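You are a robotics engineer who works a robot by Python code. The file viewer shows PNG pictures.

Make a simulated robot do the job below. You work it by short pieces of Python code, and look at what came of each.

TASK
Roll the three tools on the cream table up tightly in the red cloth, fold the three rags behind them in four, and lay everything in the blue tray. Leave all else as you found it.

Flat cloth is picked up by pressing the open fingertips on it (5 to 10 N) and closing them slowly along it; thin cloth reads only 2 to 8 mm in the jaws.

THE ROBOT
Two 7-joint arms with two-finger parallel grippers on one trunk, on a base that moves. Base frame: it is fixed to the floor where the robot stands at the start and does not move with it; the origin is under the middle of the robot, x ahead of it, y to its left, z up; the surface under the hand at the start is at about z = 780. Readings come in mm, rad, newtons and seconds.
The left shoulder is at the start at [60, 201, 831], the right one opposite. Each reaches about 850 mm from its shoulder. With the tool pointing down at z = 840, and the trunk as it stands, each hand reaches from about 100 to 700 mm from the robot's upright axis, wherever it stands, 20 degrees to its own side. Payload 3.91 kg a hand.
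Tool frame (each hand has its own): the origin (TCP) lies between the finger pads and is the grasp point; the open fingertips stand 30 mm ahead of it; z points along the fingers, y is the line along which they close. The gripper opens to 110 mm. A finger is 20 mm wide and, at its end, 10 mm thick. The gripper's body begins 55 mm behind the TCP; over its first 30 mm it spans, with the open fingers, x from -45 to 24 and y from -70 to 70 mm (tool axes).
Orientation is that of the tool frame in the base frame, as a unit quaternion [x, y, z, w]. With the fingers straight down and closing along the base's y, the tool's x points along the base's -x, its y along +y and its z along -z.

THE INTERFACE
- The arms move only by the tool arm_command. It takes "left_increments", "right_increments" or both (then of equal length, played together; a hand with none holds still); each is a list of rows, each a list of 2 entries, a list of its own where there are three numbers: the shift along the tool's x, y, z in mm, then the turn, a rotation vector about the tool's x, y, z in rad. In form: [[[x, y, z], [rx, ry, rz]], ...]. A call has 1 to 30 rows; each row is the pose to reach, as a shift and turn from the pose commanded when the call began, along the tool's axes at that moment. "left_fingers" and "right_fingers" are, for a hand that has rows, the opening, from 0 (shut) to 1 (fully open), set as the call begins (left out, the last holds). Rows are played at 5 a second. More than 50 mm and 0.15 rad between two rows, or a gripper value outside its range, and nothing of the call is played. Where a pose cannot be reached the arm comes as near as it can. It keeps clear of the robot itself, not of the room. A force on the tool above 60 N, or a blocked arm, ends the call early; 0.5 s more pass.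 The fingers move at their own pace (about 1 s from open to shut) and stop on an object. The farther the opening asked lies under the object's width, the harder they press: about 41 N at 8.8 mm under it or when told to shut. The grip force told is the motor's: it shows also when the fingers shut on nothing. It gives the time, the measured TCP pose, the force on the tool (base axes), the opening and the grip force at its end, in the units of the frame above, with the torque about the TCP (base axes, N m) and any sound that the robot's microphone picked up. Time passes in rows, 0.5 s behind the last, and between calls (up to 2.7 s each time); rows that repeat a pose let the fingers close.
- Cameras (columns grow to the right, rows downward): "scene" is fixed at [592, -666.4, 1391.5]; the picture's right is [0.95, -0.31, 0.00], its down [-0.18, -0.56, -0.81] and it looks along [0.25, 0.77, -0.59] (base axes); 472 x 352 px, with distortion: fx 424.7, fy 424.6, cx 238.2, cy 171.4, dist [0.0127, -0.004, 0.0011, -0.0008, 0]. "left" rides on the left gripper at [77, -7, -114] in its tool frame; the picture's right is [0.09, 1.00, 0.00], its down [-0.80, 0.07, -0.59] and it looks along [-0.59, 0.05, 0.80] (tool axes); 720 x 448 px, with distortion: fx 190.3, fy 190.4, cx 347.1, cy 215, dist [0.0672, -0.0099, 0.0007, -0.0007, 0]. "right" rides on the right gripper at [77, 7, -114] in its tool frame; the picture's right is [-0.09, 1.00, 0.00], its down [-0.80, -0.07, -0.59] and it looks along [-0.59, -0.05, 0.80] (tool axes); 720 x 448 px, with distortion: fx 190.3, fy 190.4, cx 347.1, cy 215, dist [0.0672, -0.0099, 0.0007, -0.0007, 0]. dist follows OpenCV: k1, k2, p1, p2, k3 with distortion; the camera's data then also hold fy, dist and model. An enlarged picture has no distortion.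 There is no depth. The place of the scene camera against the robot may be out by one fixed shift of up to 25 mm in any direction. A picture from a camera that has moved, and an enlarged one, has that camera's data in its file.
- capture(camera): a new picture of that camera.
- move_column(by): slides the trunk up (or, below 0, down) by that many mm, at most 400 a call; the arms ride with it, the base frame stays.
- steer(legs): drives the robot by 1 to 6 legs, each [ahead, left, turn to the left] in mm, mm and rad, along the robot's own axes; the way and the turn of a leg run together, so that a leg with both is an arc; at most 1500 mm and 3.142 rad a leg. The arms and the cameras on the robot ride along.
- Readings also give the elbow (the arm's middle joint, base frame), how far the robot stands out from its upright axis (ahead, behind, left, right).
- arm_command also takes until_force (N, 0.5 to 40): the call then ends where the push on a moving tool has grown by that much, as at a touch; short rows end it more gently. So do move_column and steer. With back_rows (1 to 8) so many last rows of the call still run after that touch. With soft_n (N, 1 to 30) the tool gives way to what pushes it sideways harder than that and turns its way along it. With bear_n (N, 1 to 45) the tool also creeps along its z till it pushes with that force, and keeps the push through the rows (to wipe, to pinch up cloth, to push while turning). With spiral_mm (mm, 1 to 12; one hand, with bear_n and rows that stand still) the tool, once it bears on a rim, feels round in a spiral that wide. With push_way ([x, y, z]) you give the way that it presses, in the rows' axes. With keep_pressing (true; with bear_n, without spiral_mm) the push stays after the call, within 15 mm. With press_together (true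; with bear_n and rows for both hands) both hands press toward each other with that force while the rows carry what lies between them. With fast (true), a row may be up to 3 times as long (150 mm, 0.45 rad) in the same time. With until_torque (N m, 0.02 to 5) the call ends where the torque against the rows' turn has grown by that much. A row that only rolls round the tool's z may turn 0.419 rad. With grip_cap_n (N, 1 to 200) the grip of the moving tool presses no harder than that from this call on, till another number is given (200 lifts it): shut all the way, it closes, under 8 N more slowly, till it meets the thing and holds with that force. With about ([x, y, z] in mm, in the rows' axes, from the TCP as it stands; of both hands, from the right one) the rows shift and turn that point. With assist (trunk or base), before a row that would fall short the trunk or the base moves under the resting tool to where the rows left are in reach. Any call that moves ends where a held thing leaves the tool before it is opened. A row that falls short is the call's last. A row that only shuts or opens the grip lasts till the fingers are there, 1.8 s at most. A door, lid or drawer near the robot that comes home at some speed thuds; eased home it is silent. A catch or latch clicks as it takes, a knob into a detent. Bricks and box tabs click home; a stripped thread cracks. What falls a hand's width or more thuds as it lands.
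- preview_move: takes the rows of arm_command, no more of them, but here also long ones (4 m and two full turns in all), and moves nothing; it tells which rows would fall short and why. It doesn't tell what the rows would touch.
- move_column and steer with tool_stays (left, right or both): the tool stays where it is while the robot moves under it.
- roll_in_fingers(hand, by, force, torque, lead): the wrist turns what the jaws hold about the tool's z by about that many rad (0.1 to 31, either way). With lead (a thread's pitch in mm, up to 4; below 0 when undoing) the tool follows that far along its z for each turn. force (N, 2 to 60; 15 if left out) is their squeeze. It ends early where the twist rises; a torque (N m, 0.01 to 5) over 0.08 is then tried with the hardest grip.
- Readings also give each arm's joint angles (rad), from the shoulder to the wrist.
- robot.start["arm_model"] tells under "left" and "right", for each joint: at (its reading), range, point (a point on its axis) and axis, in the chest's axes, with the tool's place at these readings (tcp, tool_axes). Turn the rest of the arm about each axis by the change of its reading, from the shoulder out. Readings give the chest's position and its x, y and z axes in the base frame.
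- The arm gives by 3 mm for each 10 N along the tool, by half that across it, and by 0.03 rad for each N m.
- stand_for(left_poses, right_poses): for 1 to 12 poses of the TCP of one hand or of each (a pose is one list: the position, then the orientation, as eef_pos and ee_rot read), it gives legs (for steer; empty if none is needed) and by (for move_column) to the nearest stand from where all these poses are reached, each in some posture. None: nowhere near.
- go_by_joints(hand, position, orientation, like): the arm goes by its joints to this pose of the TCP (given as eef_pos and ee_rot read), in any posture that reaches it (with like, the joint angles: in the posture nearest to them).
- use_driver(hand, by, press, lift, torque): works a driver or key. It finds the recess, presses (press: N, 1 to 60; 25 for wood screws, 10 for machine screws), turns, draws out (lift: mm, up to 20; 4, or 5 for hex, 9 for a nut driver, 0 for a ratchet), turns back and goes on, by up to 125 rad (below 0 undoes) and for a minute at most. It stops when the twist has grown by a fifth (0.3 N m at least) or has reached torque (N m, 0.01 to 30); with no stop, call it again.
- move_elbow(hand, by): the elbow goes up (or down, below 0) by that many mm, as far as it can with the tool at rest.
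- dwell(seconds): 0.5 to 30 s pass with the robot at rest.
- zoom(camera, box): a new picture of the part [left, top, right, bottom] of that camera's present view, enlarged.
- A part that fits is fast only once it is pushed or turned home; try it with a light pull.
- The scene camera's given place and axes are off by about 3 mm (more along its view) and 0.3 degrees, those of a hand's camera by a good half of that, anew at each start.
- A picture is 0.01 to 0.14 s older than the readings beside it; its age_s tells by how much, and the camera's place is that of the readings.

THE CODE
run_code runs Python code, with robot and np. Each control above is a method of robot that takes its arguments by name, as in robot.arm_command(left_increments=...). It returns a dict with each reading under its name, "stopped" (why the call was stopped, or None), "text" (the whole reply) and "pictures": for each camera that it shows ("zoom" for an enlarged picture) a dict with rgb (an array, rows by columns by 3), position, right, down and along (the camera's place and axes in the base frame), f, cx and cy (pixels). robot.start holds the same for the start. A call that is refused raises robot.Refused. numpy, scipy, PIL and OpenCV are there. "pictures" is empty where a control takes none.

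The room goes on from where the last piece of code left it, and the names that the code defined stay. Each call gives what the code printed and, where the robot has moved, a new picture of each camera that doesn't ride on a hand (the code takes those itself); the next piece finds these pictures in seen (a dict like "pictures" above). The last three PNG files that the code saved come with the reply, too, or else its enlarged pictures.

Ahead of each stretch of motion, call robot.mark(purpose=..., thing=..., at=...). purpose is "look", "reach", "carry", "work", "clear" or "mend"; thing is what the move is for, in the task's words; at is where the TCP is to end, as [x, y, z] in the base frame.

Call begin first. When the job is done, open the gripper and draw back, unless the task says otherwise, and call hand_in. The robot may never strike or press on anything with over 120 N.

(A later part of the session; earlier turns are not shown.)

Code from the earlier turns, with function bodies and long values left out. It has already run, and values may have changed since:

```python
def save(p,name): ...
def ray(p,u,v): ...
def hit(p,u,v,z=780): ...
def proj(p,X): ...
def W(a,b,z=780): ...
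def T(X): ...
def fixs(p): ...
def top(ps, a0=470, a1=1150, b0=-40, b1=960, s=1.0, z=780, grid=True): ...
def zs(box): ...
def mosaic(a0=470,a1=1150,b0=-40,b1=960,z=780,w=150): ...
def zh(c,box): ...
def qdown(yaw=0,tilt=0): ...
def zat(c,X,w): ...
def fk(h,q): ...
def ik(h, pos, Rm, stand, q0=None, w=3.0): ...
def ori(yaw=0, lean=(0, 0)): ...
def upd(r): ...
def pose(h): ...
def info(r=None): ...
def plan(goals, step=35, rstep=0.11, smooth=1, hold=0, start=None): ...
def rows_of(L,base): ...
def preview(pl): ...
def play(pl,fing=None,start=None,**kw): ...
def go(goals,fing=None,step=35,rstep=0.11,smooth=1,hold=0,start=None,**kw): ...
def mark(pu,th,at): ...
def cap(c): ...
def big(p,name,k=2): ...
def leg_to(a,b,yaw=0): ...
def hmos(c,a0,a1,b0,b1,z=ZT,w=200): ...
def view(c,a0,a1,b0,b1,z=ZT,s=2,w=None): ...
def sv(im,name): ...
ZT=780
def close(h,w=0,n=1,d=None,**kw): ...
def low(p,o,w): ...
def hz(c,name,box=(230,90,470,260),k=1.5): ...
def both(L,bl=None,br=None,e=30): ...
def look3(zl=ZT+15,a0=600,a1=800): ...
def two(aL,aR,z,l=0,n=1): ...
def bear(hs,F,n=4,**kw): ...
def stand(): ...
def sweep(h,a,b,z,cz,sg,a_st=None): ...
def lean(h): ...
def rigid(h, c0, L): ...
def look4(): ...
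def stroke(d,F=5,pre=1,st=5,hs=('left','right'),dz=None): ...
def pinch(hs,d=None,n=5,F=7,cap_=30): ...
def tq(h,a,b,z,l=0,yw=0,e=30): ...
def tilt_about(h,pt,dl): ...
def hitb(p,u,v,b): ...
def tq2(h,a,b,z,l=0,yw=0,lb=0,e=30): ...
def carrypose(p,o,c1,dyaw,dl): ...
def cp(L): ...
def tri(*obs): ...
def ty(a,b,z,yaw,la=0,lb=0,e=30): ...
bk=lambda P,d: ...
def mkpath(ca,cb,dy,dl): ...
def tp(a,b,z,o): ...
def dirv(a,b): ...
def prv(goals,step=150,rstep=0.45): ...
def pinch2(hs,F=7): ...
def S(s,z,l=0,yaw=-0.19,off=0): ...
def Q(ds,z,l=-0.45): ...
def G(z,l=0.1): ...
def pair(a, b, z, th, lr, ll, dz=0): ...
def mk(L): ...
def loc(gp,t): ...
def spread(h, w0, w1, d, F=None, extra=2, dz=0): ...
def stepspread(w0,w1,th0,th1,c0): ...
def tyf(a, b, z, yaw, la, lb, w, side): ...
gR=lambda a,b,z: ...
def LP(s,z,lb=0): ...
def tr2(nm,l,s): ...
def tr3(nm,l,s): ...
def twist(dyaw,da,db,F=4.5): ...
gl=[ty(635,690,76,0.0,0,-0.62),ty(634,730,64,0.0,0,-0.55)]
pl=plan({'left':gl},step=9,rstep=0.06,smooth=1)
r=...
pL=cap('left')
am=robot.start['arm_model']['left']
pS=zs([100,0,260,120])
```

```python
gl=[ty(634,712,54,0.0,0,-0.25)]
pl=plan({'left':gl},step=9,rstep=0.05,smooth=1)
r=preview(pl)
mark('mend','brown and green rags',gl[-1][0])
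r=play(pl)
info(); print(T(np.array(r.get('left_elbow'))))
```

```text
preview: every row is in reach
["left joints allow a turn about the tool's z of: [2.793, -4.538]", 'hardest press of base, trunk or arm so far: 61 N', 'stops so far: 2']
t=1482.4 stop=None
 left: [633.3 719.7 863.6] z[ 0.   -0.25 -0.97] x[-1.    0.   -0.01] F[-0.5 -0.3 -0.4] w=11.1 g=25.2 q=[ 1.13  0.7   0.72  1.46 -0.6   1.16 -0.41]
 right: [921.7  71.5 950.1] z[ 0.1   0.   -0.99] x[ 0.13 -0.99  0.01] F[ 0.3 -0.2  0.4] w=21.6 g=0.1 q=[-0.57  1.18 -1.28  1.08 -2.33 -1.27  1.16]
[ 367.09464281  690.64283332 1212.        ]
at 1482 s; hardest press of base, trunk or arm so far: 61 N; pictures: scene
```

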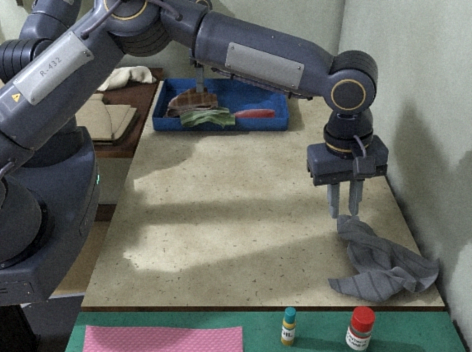

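```python
Rc=np.array(r['chest axes']).T if 'chest axes' in r else None
print([k for k in r])
def armpts(h,q,rr):
    ks=[k for k in rr if 'chest' in k]
    c=np.array(rr[[k for k in ks if 'pos' in k][0]]); Ax=np.array(rr[[k for k in ks if 'axes' in k][0]])
    p,_,pts=fk(h,q)
    return T(np.vstack([pts,p])@Ax+c)
for nm,q in (('free660',[1.19,0.8,0.84,1.34,-0.34,1.43,-0.49]),('contact',[1.171,0.892,0.782,1.182,-0.447,1.454,-0.574]),('now',[1.13,0.7,0.72,1.46,-0.6,1.16,-0.41])):
    print(nm); print(armpts('left',q,r)[[1,3,4,5,7]].round())
```

```text
['stopped', 'text', 't', 'left_eef_pos', 'left_ee_rot', 'left_wrist_force', 'left_torque', 'left_grip_width', 'left_grasp_force', 'left_joint angles', 'left_elbow', 'right_eef_pos', 'right_ee_rot', 'right_wrist_force', 'right_torque', 'right_grip_width', 'right_grasp_force', 'right_joint angles', 'right_elbow', "left joints allow a turn about the tool's z of", 'trunk travel left (down, up)', 'robot x, y, heading', 'stands out', 'chest position', 'chest axes', 'hardest press of base, trunk or arm so far', 'stops so far', 'pictures']
free660
[[ 309.  408. 1038.]
 [ 363.  709. 1182.]
 [ 450.  737. 1143.]
 [ 636.  798. 1060.]
 [ 636.  674.  897.]]
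contact
[[ 309.  408. 1038.]
 [ 374.  718. 1155.]
 [ 458.  757. 1115.]
 [ 635.  838. 1032.]
 [ 633.  728.  859.]]
now
[[ 309.  408. 1038.]
 [ 368.  691. 1214.]
 [ 452.  716. 1166.]
 [ 631.  769. 1065.]
 [ 631.  718.  866.]]
at 1482 s; hardest press of base, trunk or arm so far: 61 N; pictures: none, as the robot has not moved
```

```python
mark('mend','brown and green rags',pose('left')[0])
r=upd(robot.move_elbow(hand='left',by=40))
print(r['stopped']); info()
print(armpts('left',r['left_joint angles'],r)[[1,3,4,5,7]].round())
pL=cap('left'); big(pL,'l.png',2)
```

```text
None
t=1483.6 stop=None
 left: [634.  719.1 862.9] z[ 0.   -0.24 -0.97] x[-1.  0. -0.] F[-0.6 -0.1 -0.2] w=11.1 g=25.6 q=[ 0.83  0.61  0.24  1.46 -0.27  1.06 -0.63]
 right: [921.9  71.4 950.3] z[ 0.1   0.   -0.99] x[ 0.13 -0.99  0.01] F[ 0.3 -0.2  0.4] w=21.6 g=0.1 q=[-0.57  1.18 -1.28  1.08 -2.33 -1.27  1.16]
[[ 309.  408. 1039.]
 [ 411.  652. 1249.]
 [ 481.  689. 1190.]
 [ 632.  769. 1063.]
 [ 632.  718.  864.]]
at 1484 s; hardest press of base, trunk or arm so far: 61 N; pictures: scene, l.png
```

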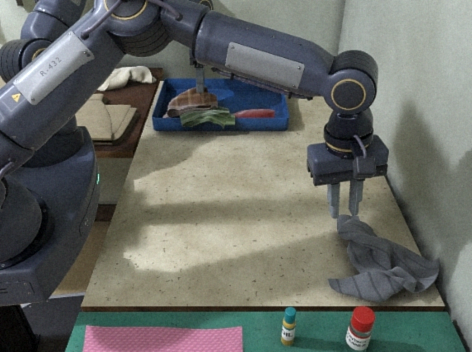

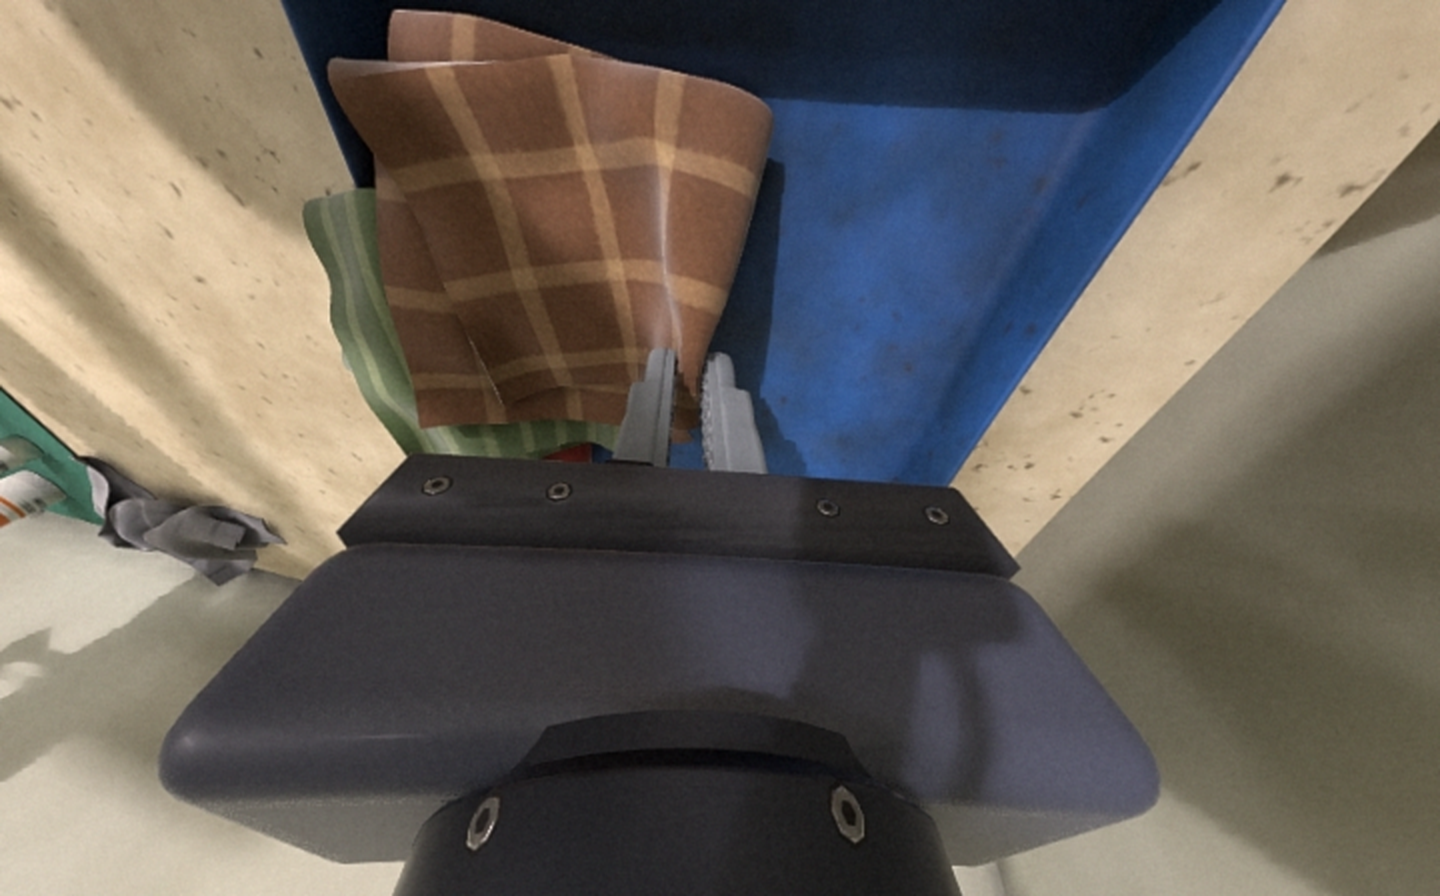

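```python
gl=[ty(636,762,46,0.0,0,-0.06)]
pl=plan({'left':gl},step=8,rstep=0.05,smooth=1)
r=preview(pl)
mark('carry','brown and green rags',ty(638,797,22,0)[0])
r=play(pl)
info(); print(armpts('left',r['left_joint angles'],r)[[1,3,4,5,7]].round())
pL=cap('left'); big(pL,'l.png',2)
pS=zs([140,55,290,150]); big(pS,'work.png',2)
```

```text
preview: every row is in reach
["left joints allow a turn about the tool's z of: [2.793, -4.538]", 'hardest press of base, trunk or arm so far: 61 N', 'stops so far: 2']
t=1486.1 stop=None
 left: [635.8 764.1 856.7] z[-0.   -0.07 -1.  ] x[-1.  0.  0.] F[-0.7 -0.2 -0.6] w=11.1 g=24.8 q=[ 0.79  0.62  0.17  1.42 -0.4   0.97 -0.58]
 right: [921.8  71.5 950.1] z[ 0.1   0.   -0.99] x[ 0.13 -0.99  0.01] F[ 0.  -0.1  0.5] w=21.6 g=0.1 q=[-0.57  1.18 -1.28  1.08 -2.33 -1.27  1.16]
[[ 309.  408. 1038.]
 [ 419.  648. 1249.]
 [ 489.  689. 1189.]
 [ 635.  777. 1063.]
 [ 635.  763.  859.]]
at 1486 s; hardest press of base, trunk or arm so far: 61 N; pictures: scene, l.png, work.png
```

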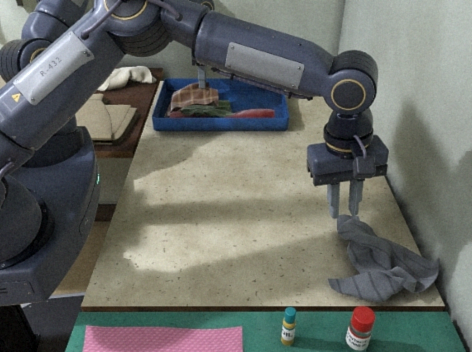

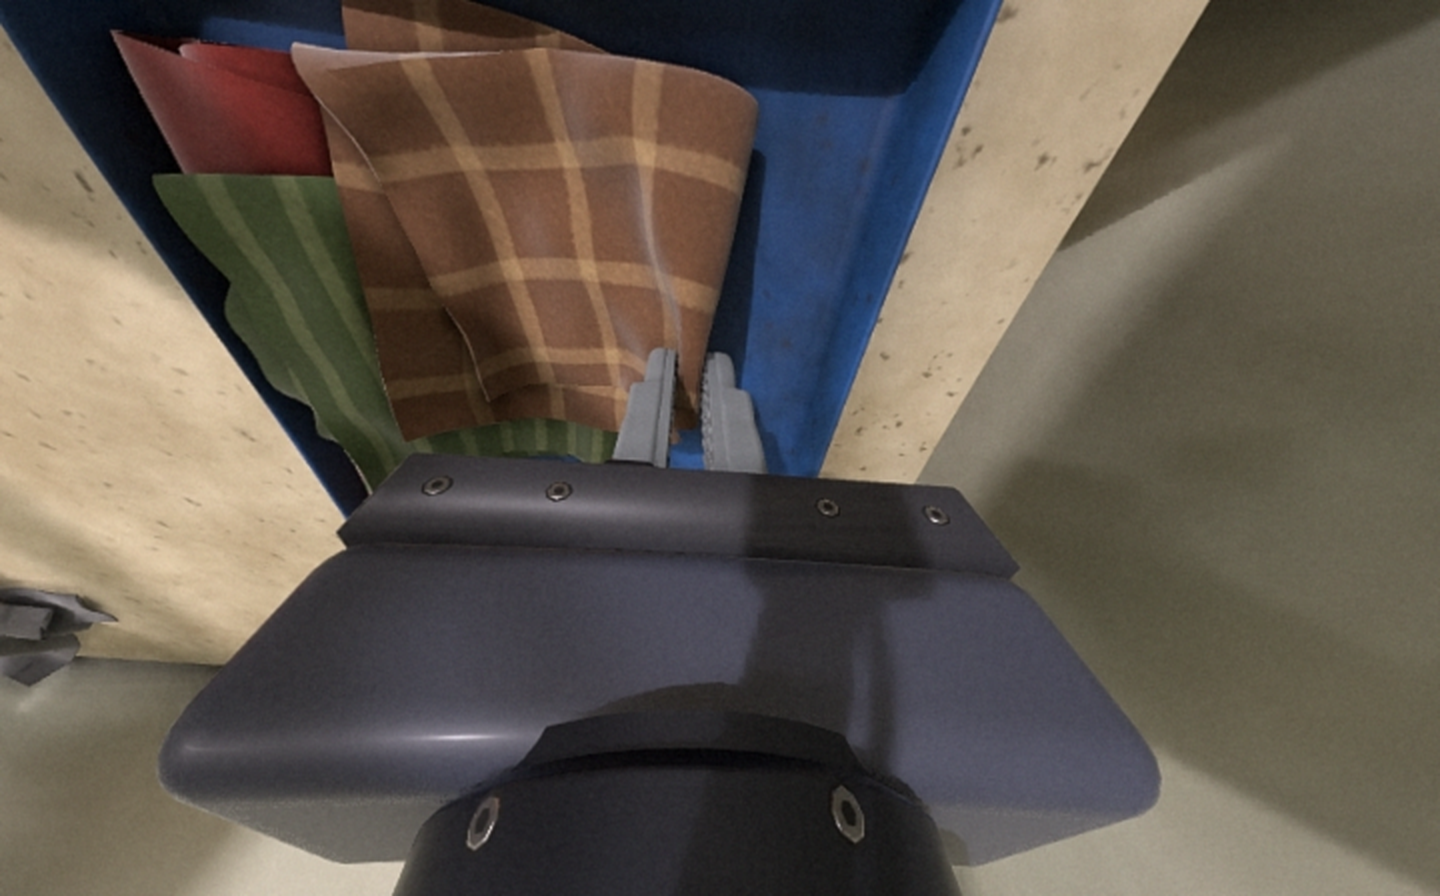

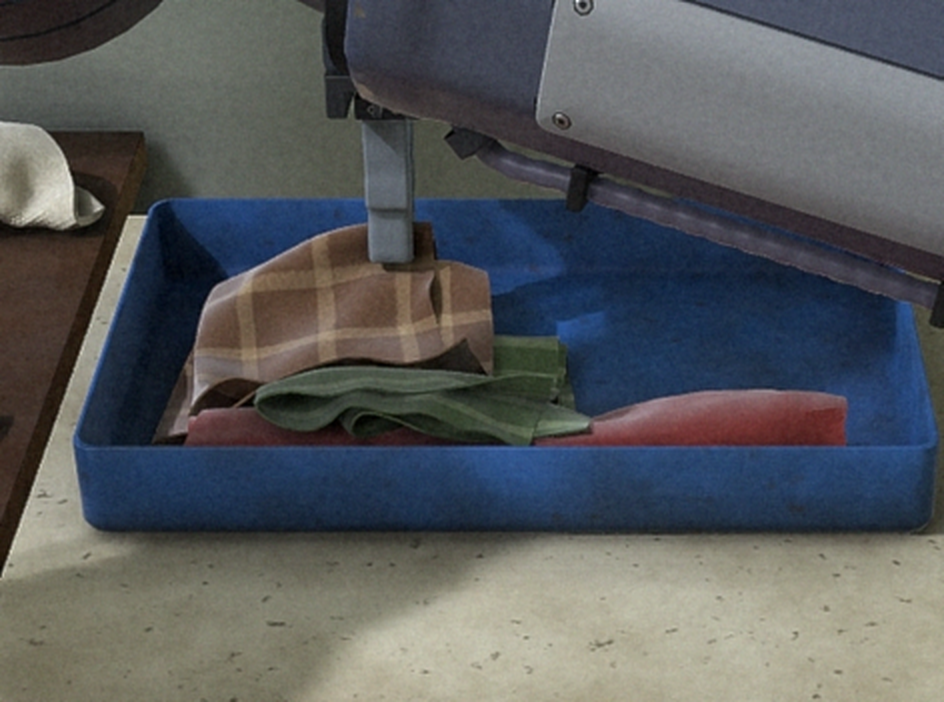

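```python
gl=[ty(637,785,36,0.0,0,0.0),ty(637,800,20,0.0,0,0.04)]
pl=plan({'left':gl},step=7,rstep=0.05,smooth=1)
r=preview(pl)
r=play(pl,until_force=8)
info(); print(armpts('left',r['left_joint angles'],r)[[1,3,4,5,7]].round())
pL=cap('left'); big(pL,'l.png',2)
pS=zs([140,55,290,150]); big(pS,'work.png',2)
```

```text
preview: every row is in reach
["left joints allow a turn about the tool's z of: [2.793, -4.363]", 'hardest press of base, trunk or arm so far: 61 N', 'stops so far: 2']
t=1488.8 stop=None
 left: [637.2 798.4 830. ] z[-0.    0.04 -1.  ] x[-1. -0.  0.] F[0.2 0.1 0.1] w=11.1 g=25.6 q=[ 0.78  0.69  0.11  1.38 -0.48  0.87 -0.55]
 right: [921.8  71.5 950.1] z[ 0.1   0.   -0.99] x[ 0.13 -0.99  0.01] F[ 0.3 -0.1  0.4] w=21.6 g=0.0 q=[-0.57  1.18 -1.28  1.08 -2.33 -1.27  1.16]
[[ 309.  408. 1038.]
 [ 432.  656. 1232.]
 [ 497.  699. 1170.]
 [ 635.  790. 1037.]
 [ 635.  799.  832.]]
at 1489 s; hardest press of base, trunk or arm so far: 61 N; pictures: scene, l.png, work.png
```

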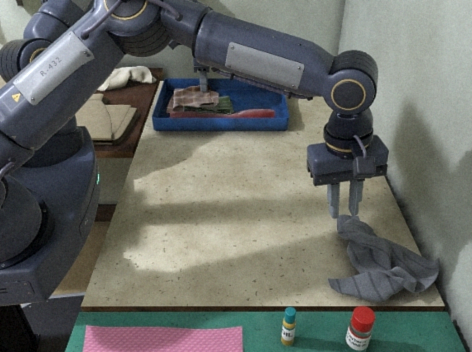

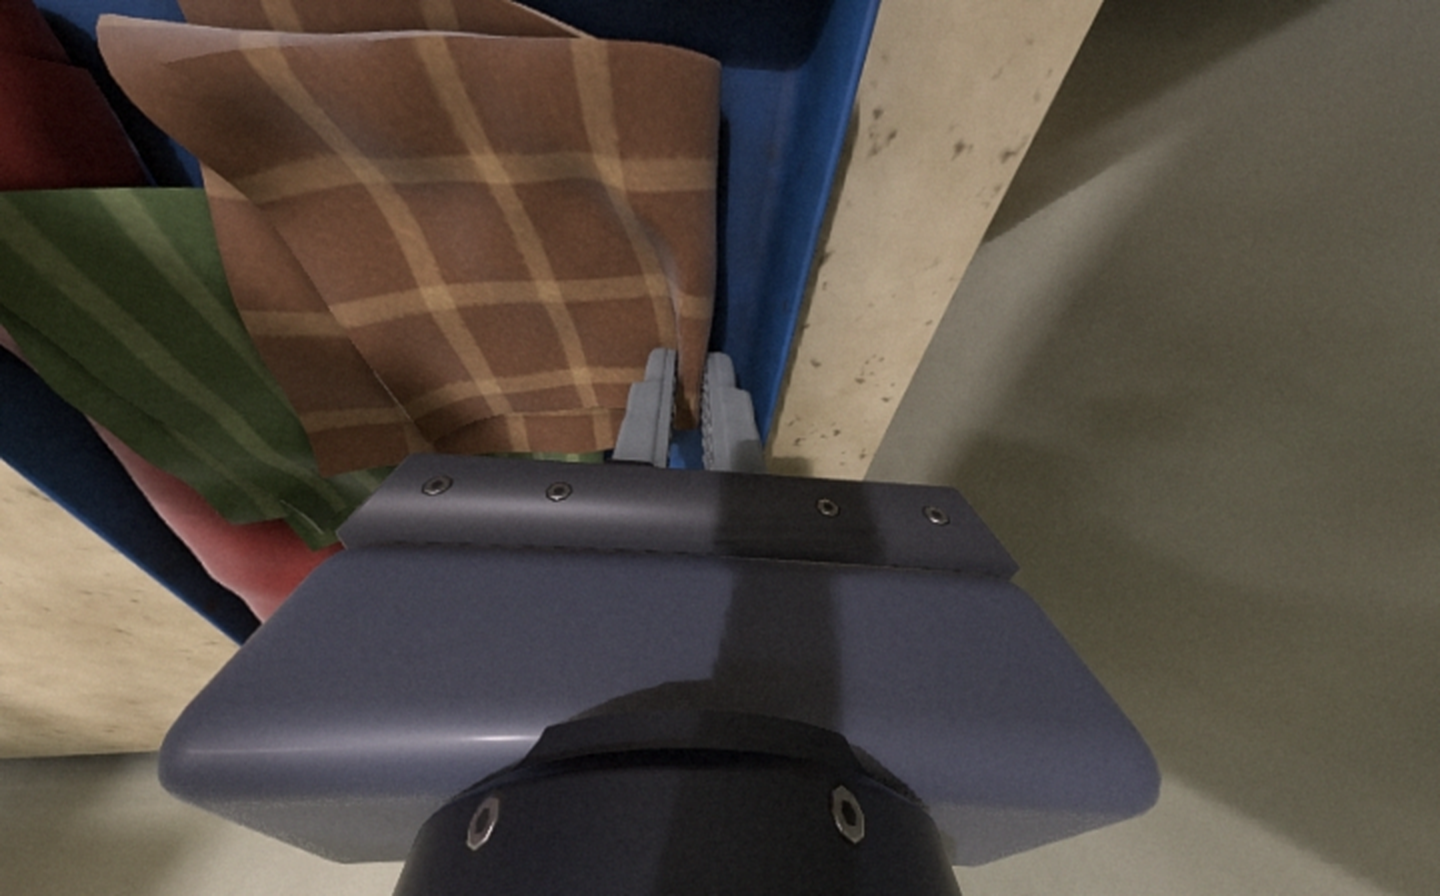

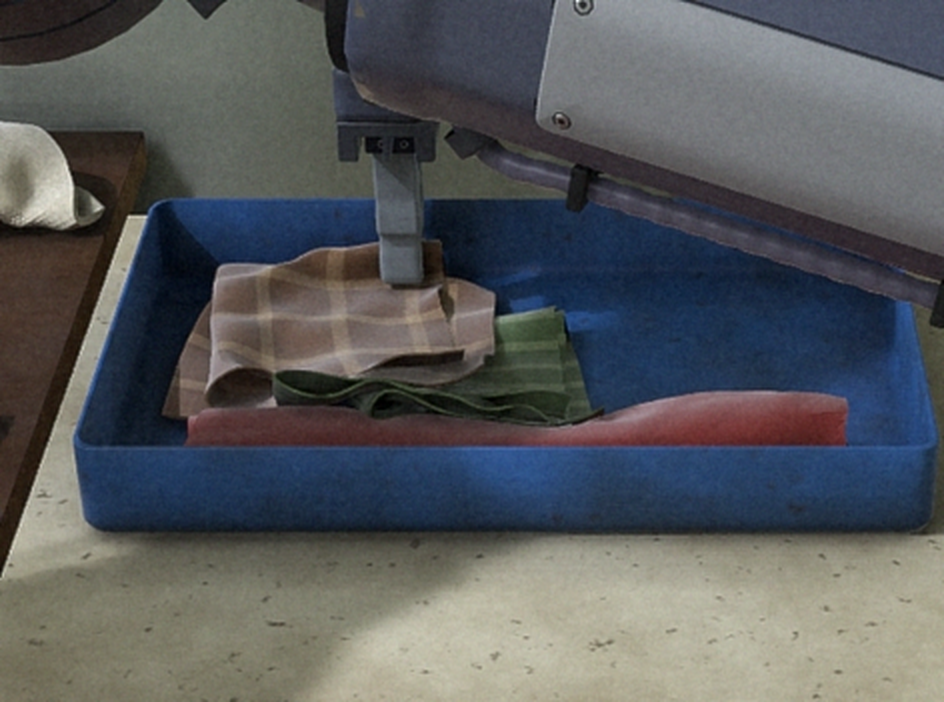

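```python
gl=[ty(637,799,21,0.0,0,0.04)+(3,),ty(637,801,45,0.0,0,0.14),ty(640,797,75,0.0,0,0.26),ty(660,740,115,0.0,0,0.2)]
pl=plan({'left':gl},step=12,rstep=0.06,smooth=0)
r=preview(pl)
mark('clear','brown and green rags',gl[-1][0])
r=play(pl,fing={'left':22})
info(); print(armpts('left',r['left_joint angles'],r)[[1,3,4,5,7]].round())
pL=cap('left'); big(pL,'l.png',2)
pS=zs([140,55,290,150]); big(pS,'work.png',2)
```

```text
preview: every row is in reach
["left joints allow a turn about the tool's z of: [2.967, -4.363]", 'hardest press of base, trunk or arm so far: 61 N', 'stops so far: 2']
t=1492.8 stop=None
 left: [659.8 733.7 924.6] z[ 0.    0.2  -0.98] x[-1.  0. -0.] F[ 0.2 -0.4  0.8] w=22.1 g=0.0 q=[ 0.48  0.45  0.02  1.58 -0.62  0.92 -0.26]
 right: [921.7  71.4 950.1] z[ 0.1   0.   -0.99] x[ 0.13 -0.99  0.01] F[0.4 0.2 0.2] w=21.6 g=0.1 q=[-0.57  1.18 -1.28  1.08 -2.33 -1.27  1.16]
[[ 309.  408. 1039.]
 [ 419.  591. 1300.]
 [ 495.  623. 1245.]
 [ 658.  691. 1127.]
 [ 658.  732.  926.]]
at 1493 s; hardest press of base, trunk or arm so far: 61 N; pictures: scene, l.png, work.png
```

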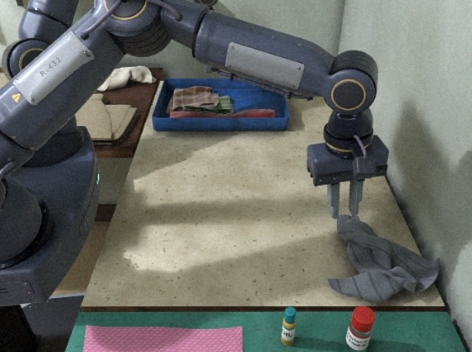

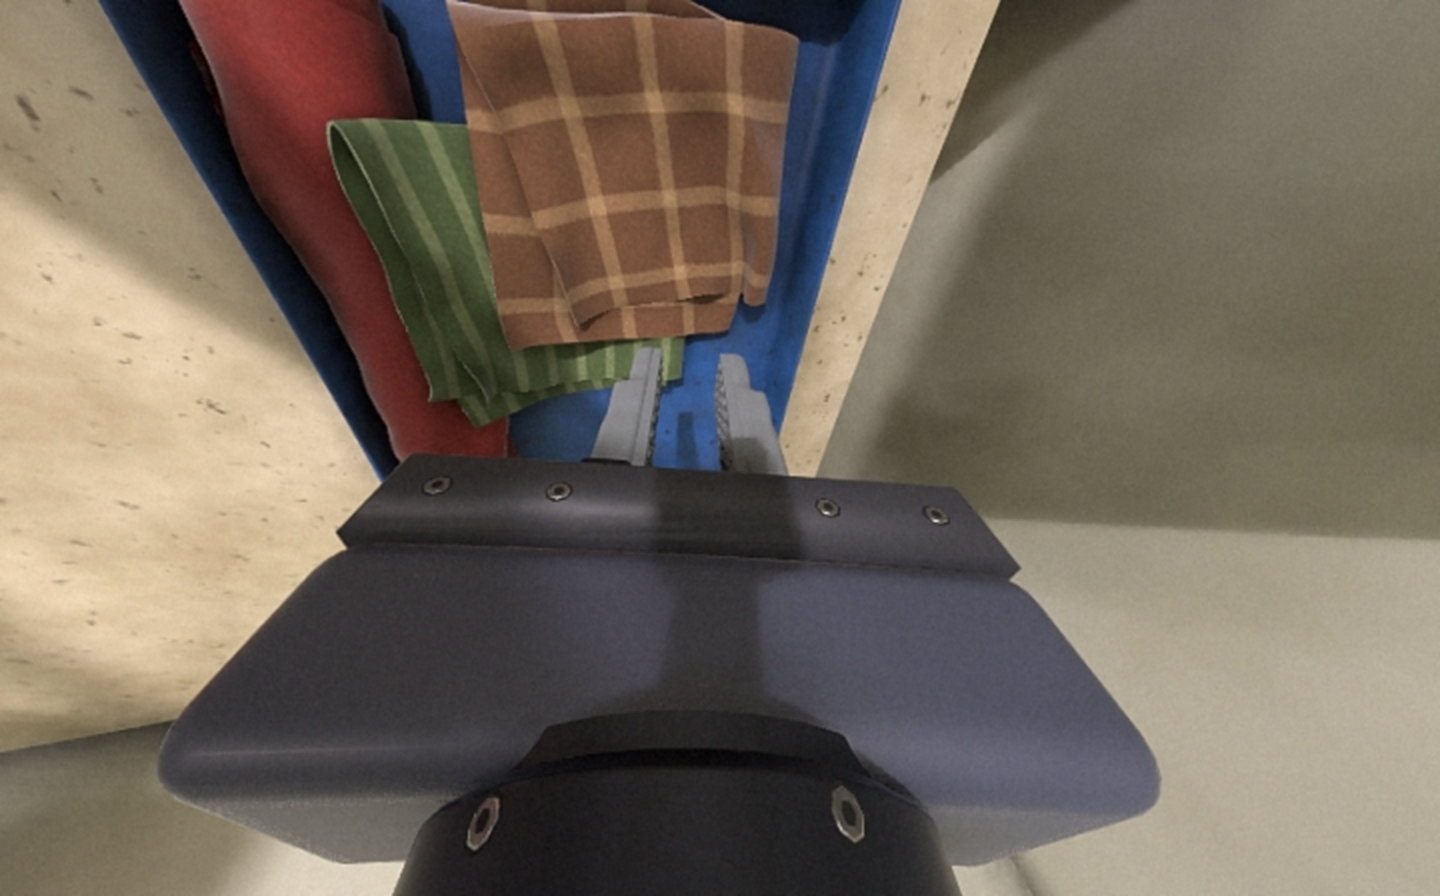

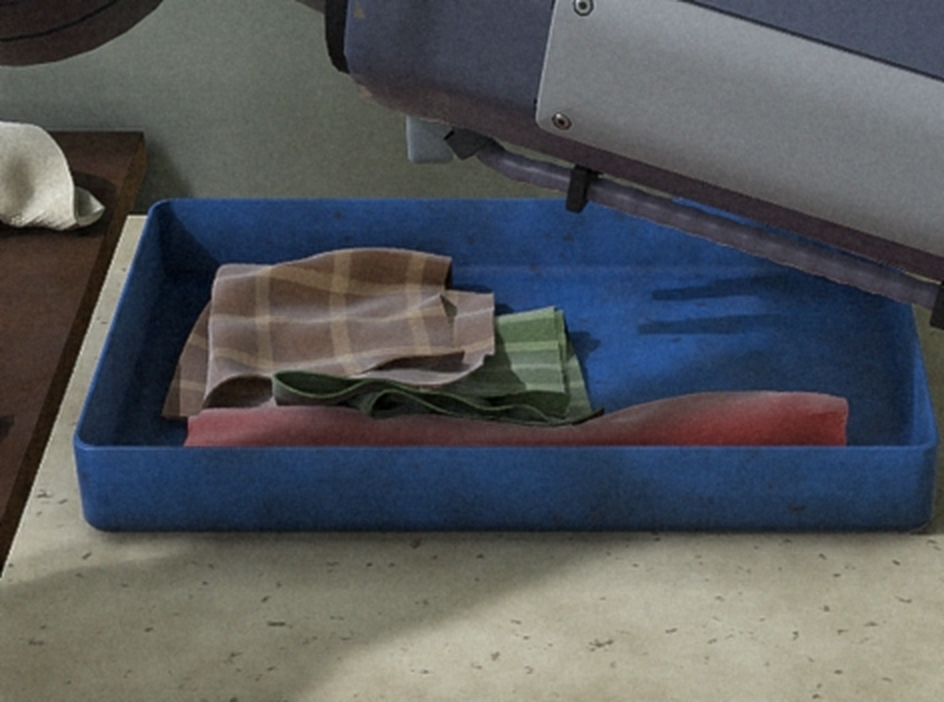

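```python
sv(view('left',520,800,550,850,z=ZT+18,s=3),'top.png')
pL=zh('left',[140,0,440,230]); big(pL,'l.png',2)
pS=zs([155,75,245,130]); big(pS,'s.png',2)
```

```text
at 1493 s; hardest press of base, trunk or arm so far: 61 N; pictures: top.png, l.png, s.png
```

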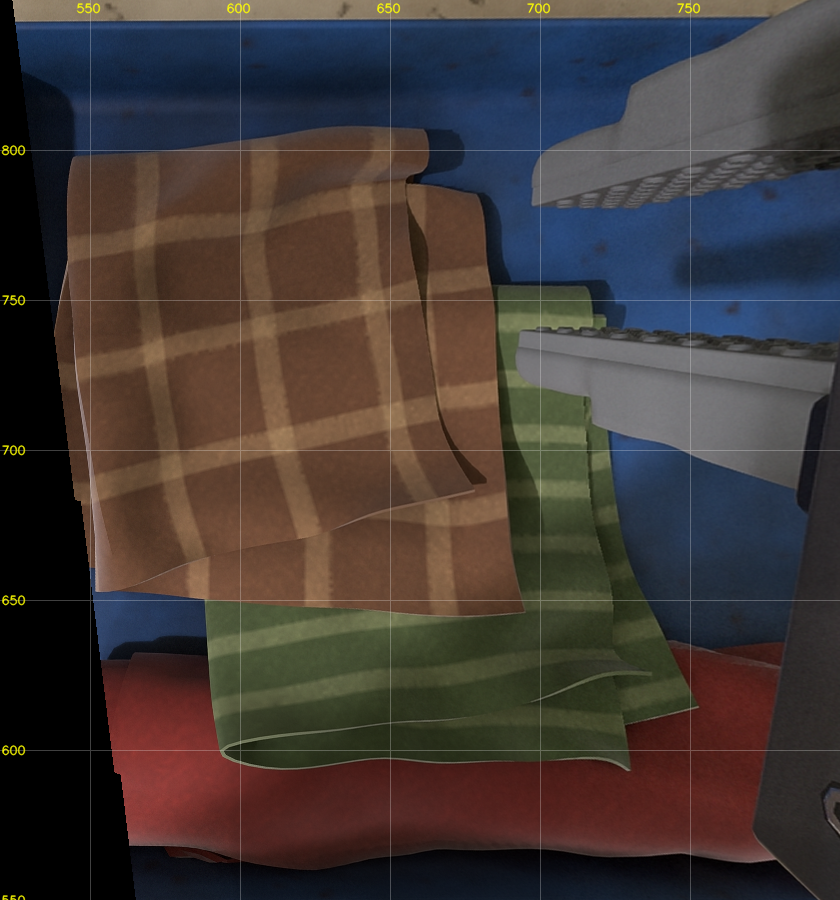

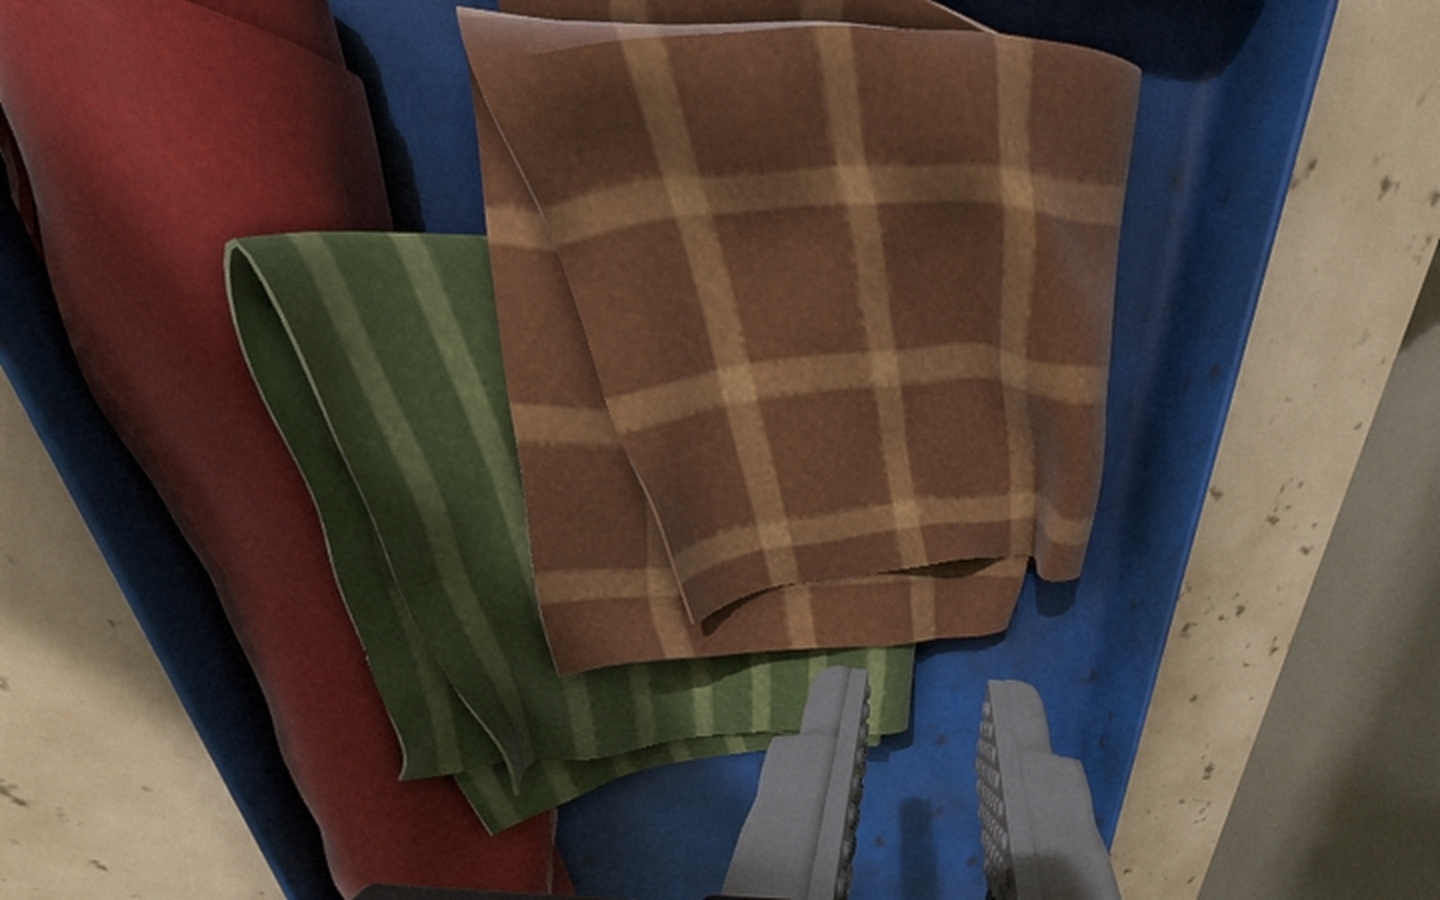

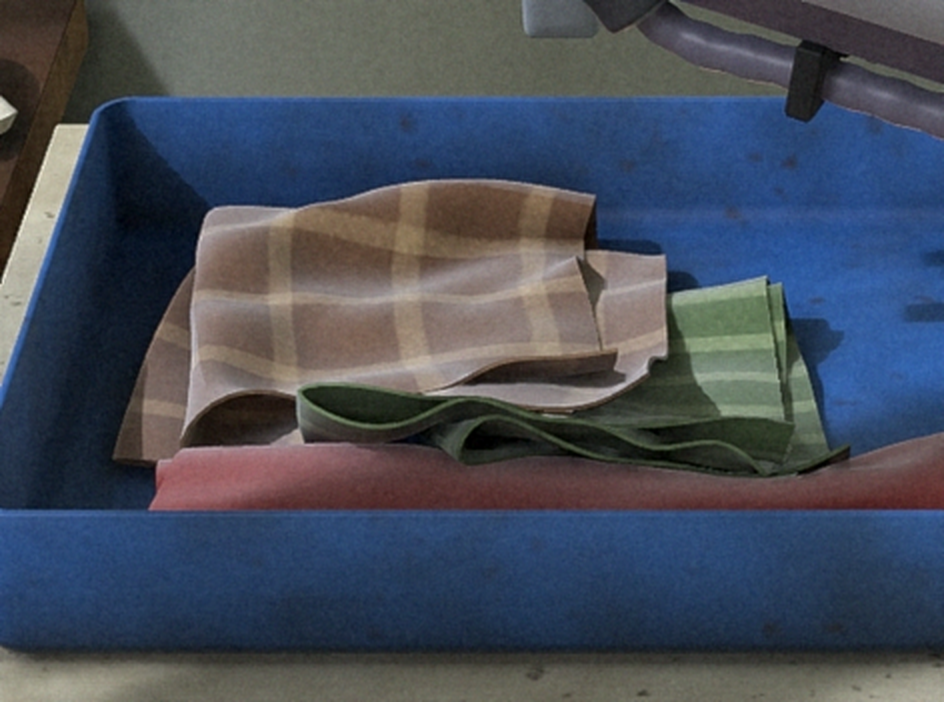

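```python
tr2('x1',(905,512),(540,300))
tr2('x2',(770,537),(545,355))
tr2('top corner',(695,622),(615,352))
tr2('L2 corner',(560,675),(668,358))
tr2('F2 outer',(1080,578),(596,196))
tr2('F2 inner',(1007,628),(665,255))
tr2('edge bump',(1030,555),(578,258))
tr2('mid',(880,365),(406,297))
tr2('green spine',(228,243),(298,388))
tr2('green low corner',(493,833),(848,447))
tr2('brown spine corner',(457,8),(180,447))
```

```text
x1 (array([647.8, 750.8,  14.6]), array([3.2, 3.2]))
x2 (array([653.5, 710.6,  17.5]), array([1.3, 1.3]))
top corner (array([674.9, 688.5,  29.4]), array([1.8, 1.8]))
L2 corner (array([688.4, 653.5,  43.5]), array([5.4, 5.4]))
F2 outer (array([662.9, 806.8,  22.1]), array([2.3, 2.3]))
F2 inner (array([684.4, 789.1,  10.7]), array([2.5, 2.5]))
edge bump (array([658.8, 793.3,   8.6]), array([0.9, 0.9]))
mid (array([609.5, 740.1,  21.5]), array([2.7, 2.7]))
green spine (array([594.1, 615.7,  56.3]), array([1.9, 1.9]))
green low corner (array([742. , 621.6,  34.6]), array([1.4, 1.4]))
brown spine corner (array([554.1, 653.6,  18.7]), array([2., 2.]))
at 1493 s; hardest press of base, trunk or arm so far: 61 N; pictures: none, as the robot has not moved
```

```python
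gl=[ty(700,714,45,0.0,0,0.0),ty(703,712,16,0.0,0,0.0)]
mark('reach','green rag',gl[-1][0])
r=go({'left':gl},fing={'left':40},step=16,rstep=0.06,smooth=1)
info()
r=go({'left':[ty(703,712,5,0.0)]},step=3,smooth=0,until_force=2.5)
info()
twist_from=pose('left')[0].copy()
p1=twist_from+(W(0,34,0)-W(0,0,0))
mark('work','green rag',p1)
r=play(plan({'left':[(p1,pose('left')[1])]},step=6,smooth=1),bear_n=4)
info()
pL=cap('left'); big(pL,'l.png',2)
pS=zs([155,75,245,130]); big(pS,'s.png',2)
```

```text
["left joints allow a turn about the tool's z of: [2.967, -4.189]", 'hardest press of base, trunk or arm so far: 61 N', 'stops so far: 2']
t=1495.2 stop=None
 left: [703.5 712.5 825.9] z[ 0.   -0.01 -1.  ] x[-1. -0. -0.] F[-0.   0.1  0.3] w=40.1 g=0.1 q=[ 0.57  0.74  0.08  1.4  -0.47  0.88 -0.35]
 right: [921.8  71.5 950.1] z[ 0.1   0.   -0.99] x[ 0.13 -0.99  0.01] F[ 0.3 -0.2  0.3] w=21.6 g=0.1 q=[-0.57  1.18 -1.28  1.08 -2.33 -1.27  1.16]
STOPPED stopped in row 4 (left hand): the force on the tool changed by as much as was asked; the commanded pose now lies on the row's line, as far along as the tool got
["left joints allow a turn about the tool's z of: [2.967, -4.189]", 'hardest press of base, trunk or arm so far: 61 N', 'stops so far: 2', "stopped in row 4 (left hand): the force on the tool changed by as much as was asked; the commanded pose now lies on the row's line, as far along as the tool got"]
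t=1496.8 stop=stopped in row 4 (left hand): the force on the tool changed by as much as was asked; the commanded pose now lies on the row's line, as far along as the tool got
 left: [703.1 711.6 819.5] z[-0.  0. -1.] x[-1. -0.  0.] F[0.4 0.2 2.1] w=40.1 g=0.1 q=[ 0.56  0.75  0.07  1.41 -0.48  0.86 -0.34]
 right: [921.8  71.5 950. ] z[ 0.1   0.   -0.99] x[ 0.13 -0.99  0.01] F[ 0.1 -0.3  0.4] w=21.6 g=0.1 q=[-0.57  1.18 -1.28  1.08 -2.33 -1.27  1.16]
["left joints allow a turn about the tool's z of: [2.793, -4.189]", 'hardest press of base, trunk or arm so far: 61 N', 'stops so far: 2']
t=1498.8 stop=None
 left: [703.4 745.6 819. ] z[ 0.  0. -1.] x[-1. -0. -0.] F[-0.2 -1.1  3.6] w=40.1 g=0.4 q=[ 0.62  0.78  0.08  1.3  -0.45  0.91 -0.43]
 right: [921.7  71.4 950. ] z[ 0.1   0.   -0.99] x[ 0.13 -0.99  0.01] F[ 0.3 -0.   0.3] w=21.6 g=0.1 q=[-0.57  1.18 -1.28  1.08 -2.33 -1.27  1.16]
at 1499 s; hardest press of base, trunk or arm so far: 61 N; pictures: scene, l.png, s.png
```

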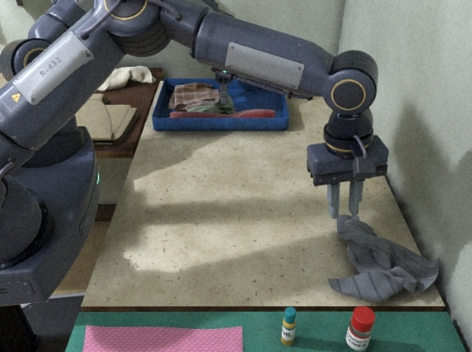

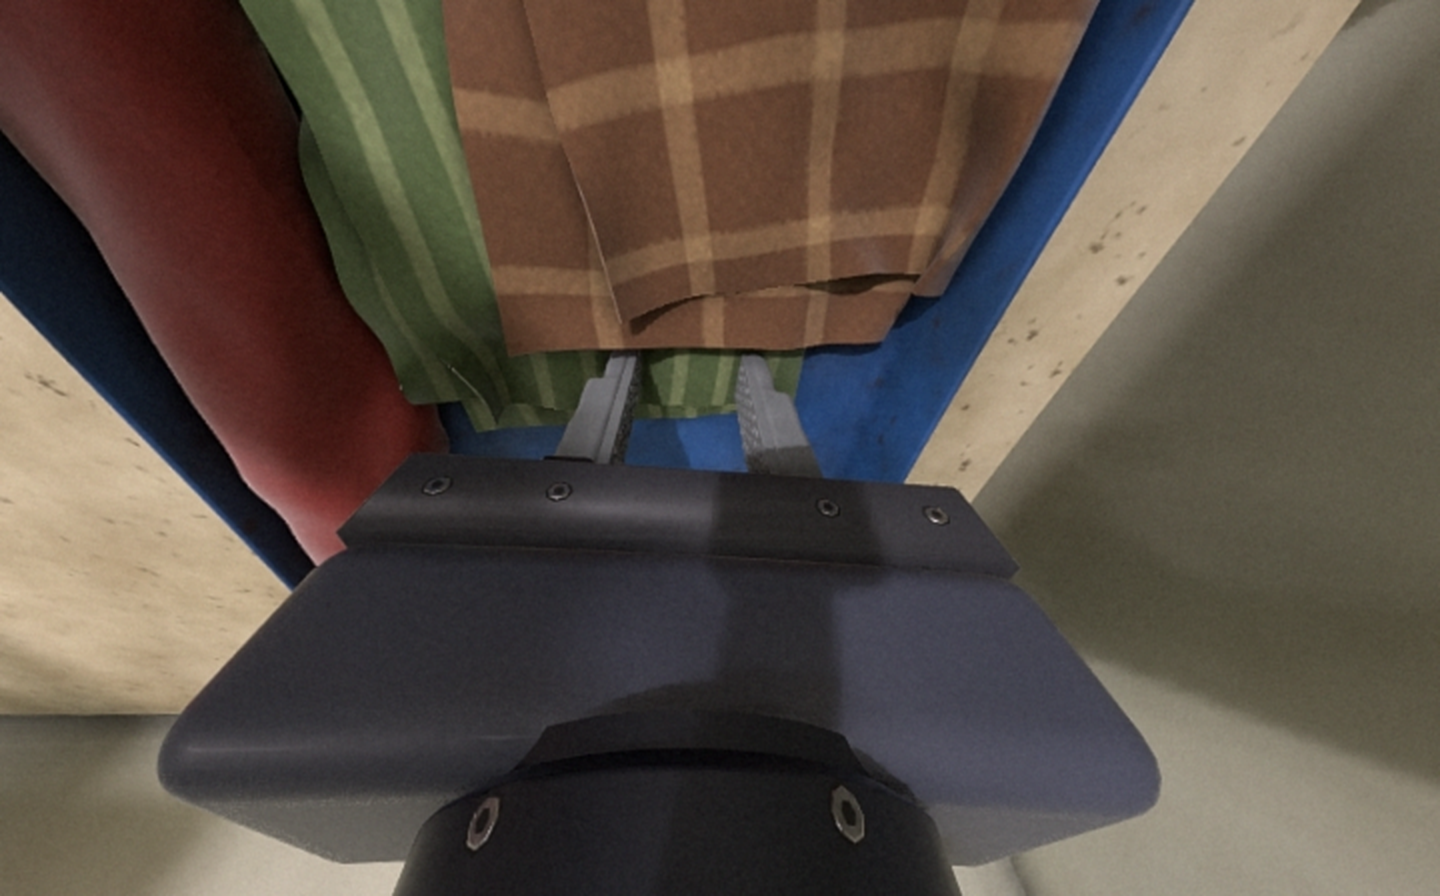

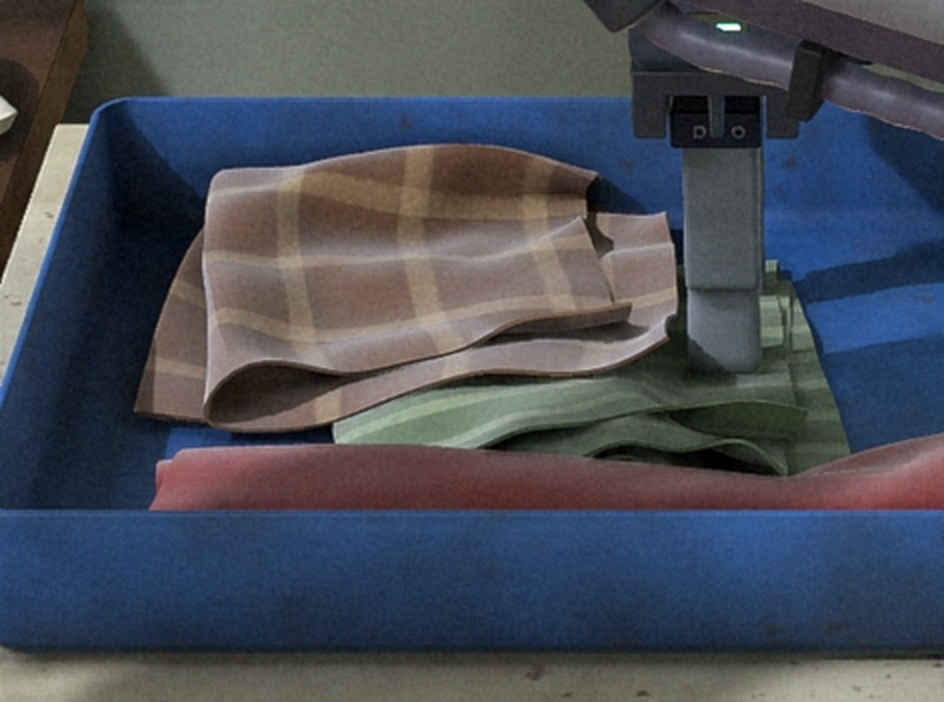

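```python
gl=[ty(704,745,45,0.0,0,0.03),ty(680,770,72,0.0,0,0.18),ty(660,785,75,0.0,0,0.25)]
mark('reach','brown rag',gl[-1][0])
r=go({'left':gl},step=14,rstep=0.06,smooth=1)
info(); print(armpts('left',r['left_joint angles'],r)[[1,3,4,5,7]].round())
sv(view('left',520,800,550,850,z=ZT+18,s=3),'top.png')
pL=zh('left',[100,0,440,230]); big(pL,'l.png',2)
pS=zs([155,75,245,130]); big(pS,'s.png',2)
```

```text
["left joints allow a turn about the tool's z of: [2.967, -4.363]", 'hardest press of base, trunk or arm so far: 61 N', 'stops so far: 2']
t=1501.5 stop=None
 left: [660.1 777.6 882.5] z[-0.    0.25 -0.97] x[-1.  0.  0.] F[ 0.2  0.2 -0.1] w=40.1 g=0.0 q=[ 0.52  0.57 -0.05  1.5  -0.65  0.81 -0.3 ]
 right: [921.9  71.5 950. ] z[ 0.1   0.   -0.99] x[ 0.13 -0.99  0.01] F[ 0.2 -0.   0.5] w=21.6 g=0.0 q=[-0.57  1.18 -1.28  1.08 -2.33 -1.27  1.16]
[[ 309.  408. 1038.]
 [ 443.  609. 1275.]
 [ 512.  646. 1213.]
 [ 659.  726. 1083.]
 [ 659.  777.  884.]]
at 1501 s; hardest press of base, trunk or arm so far: 61 N; pictures: scene, top.png, l.png, s.png
```

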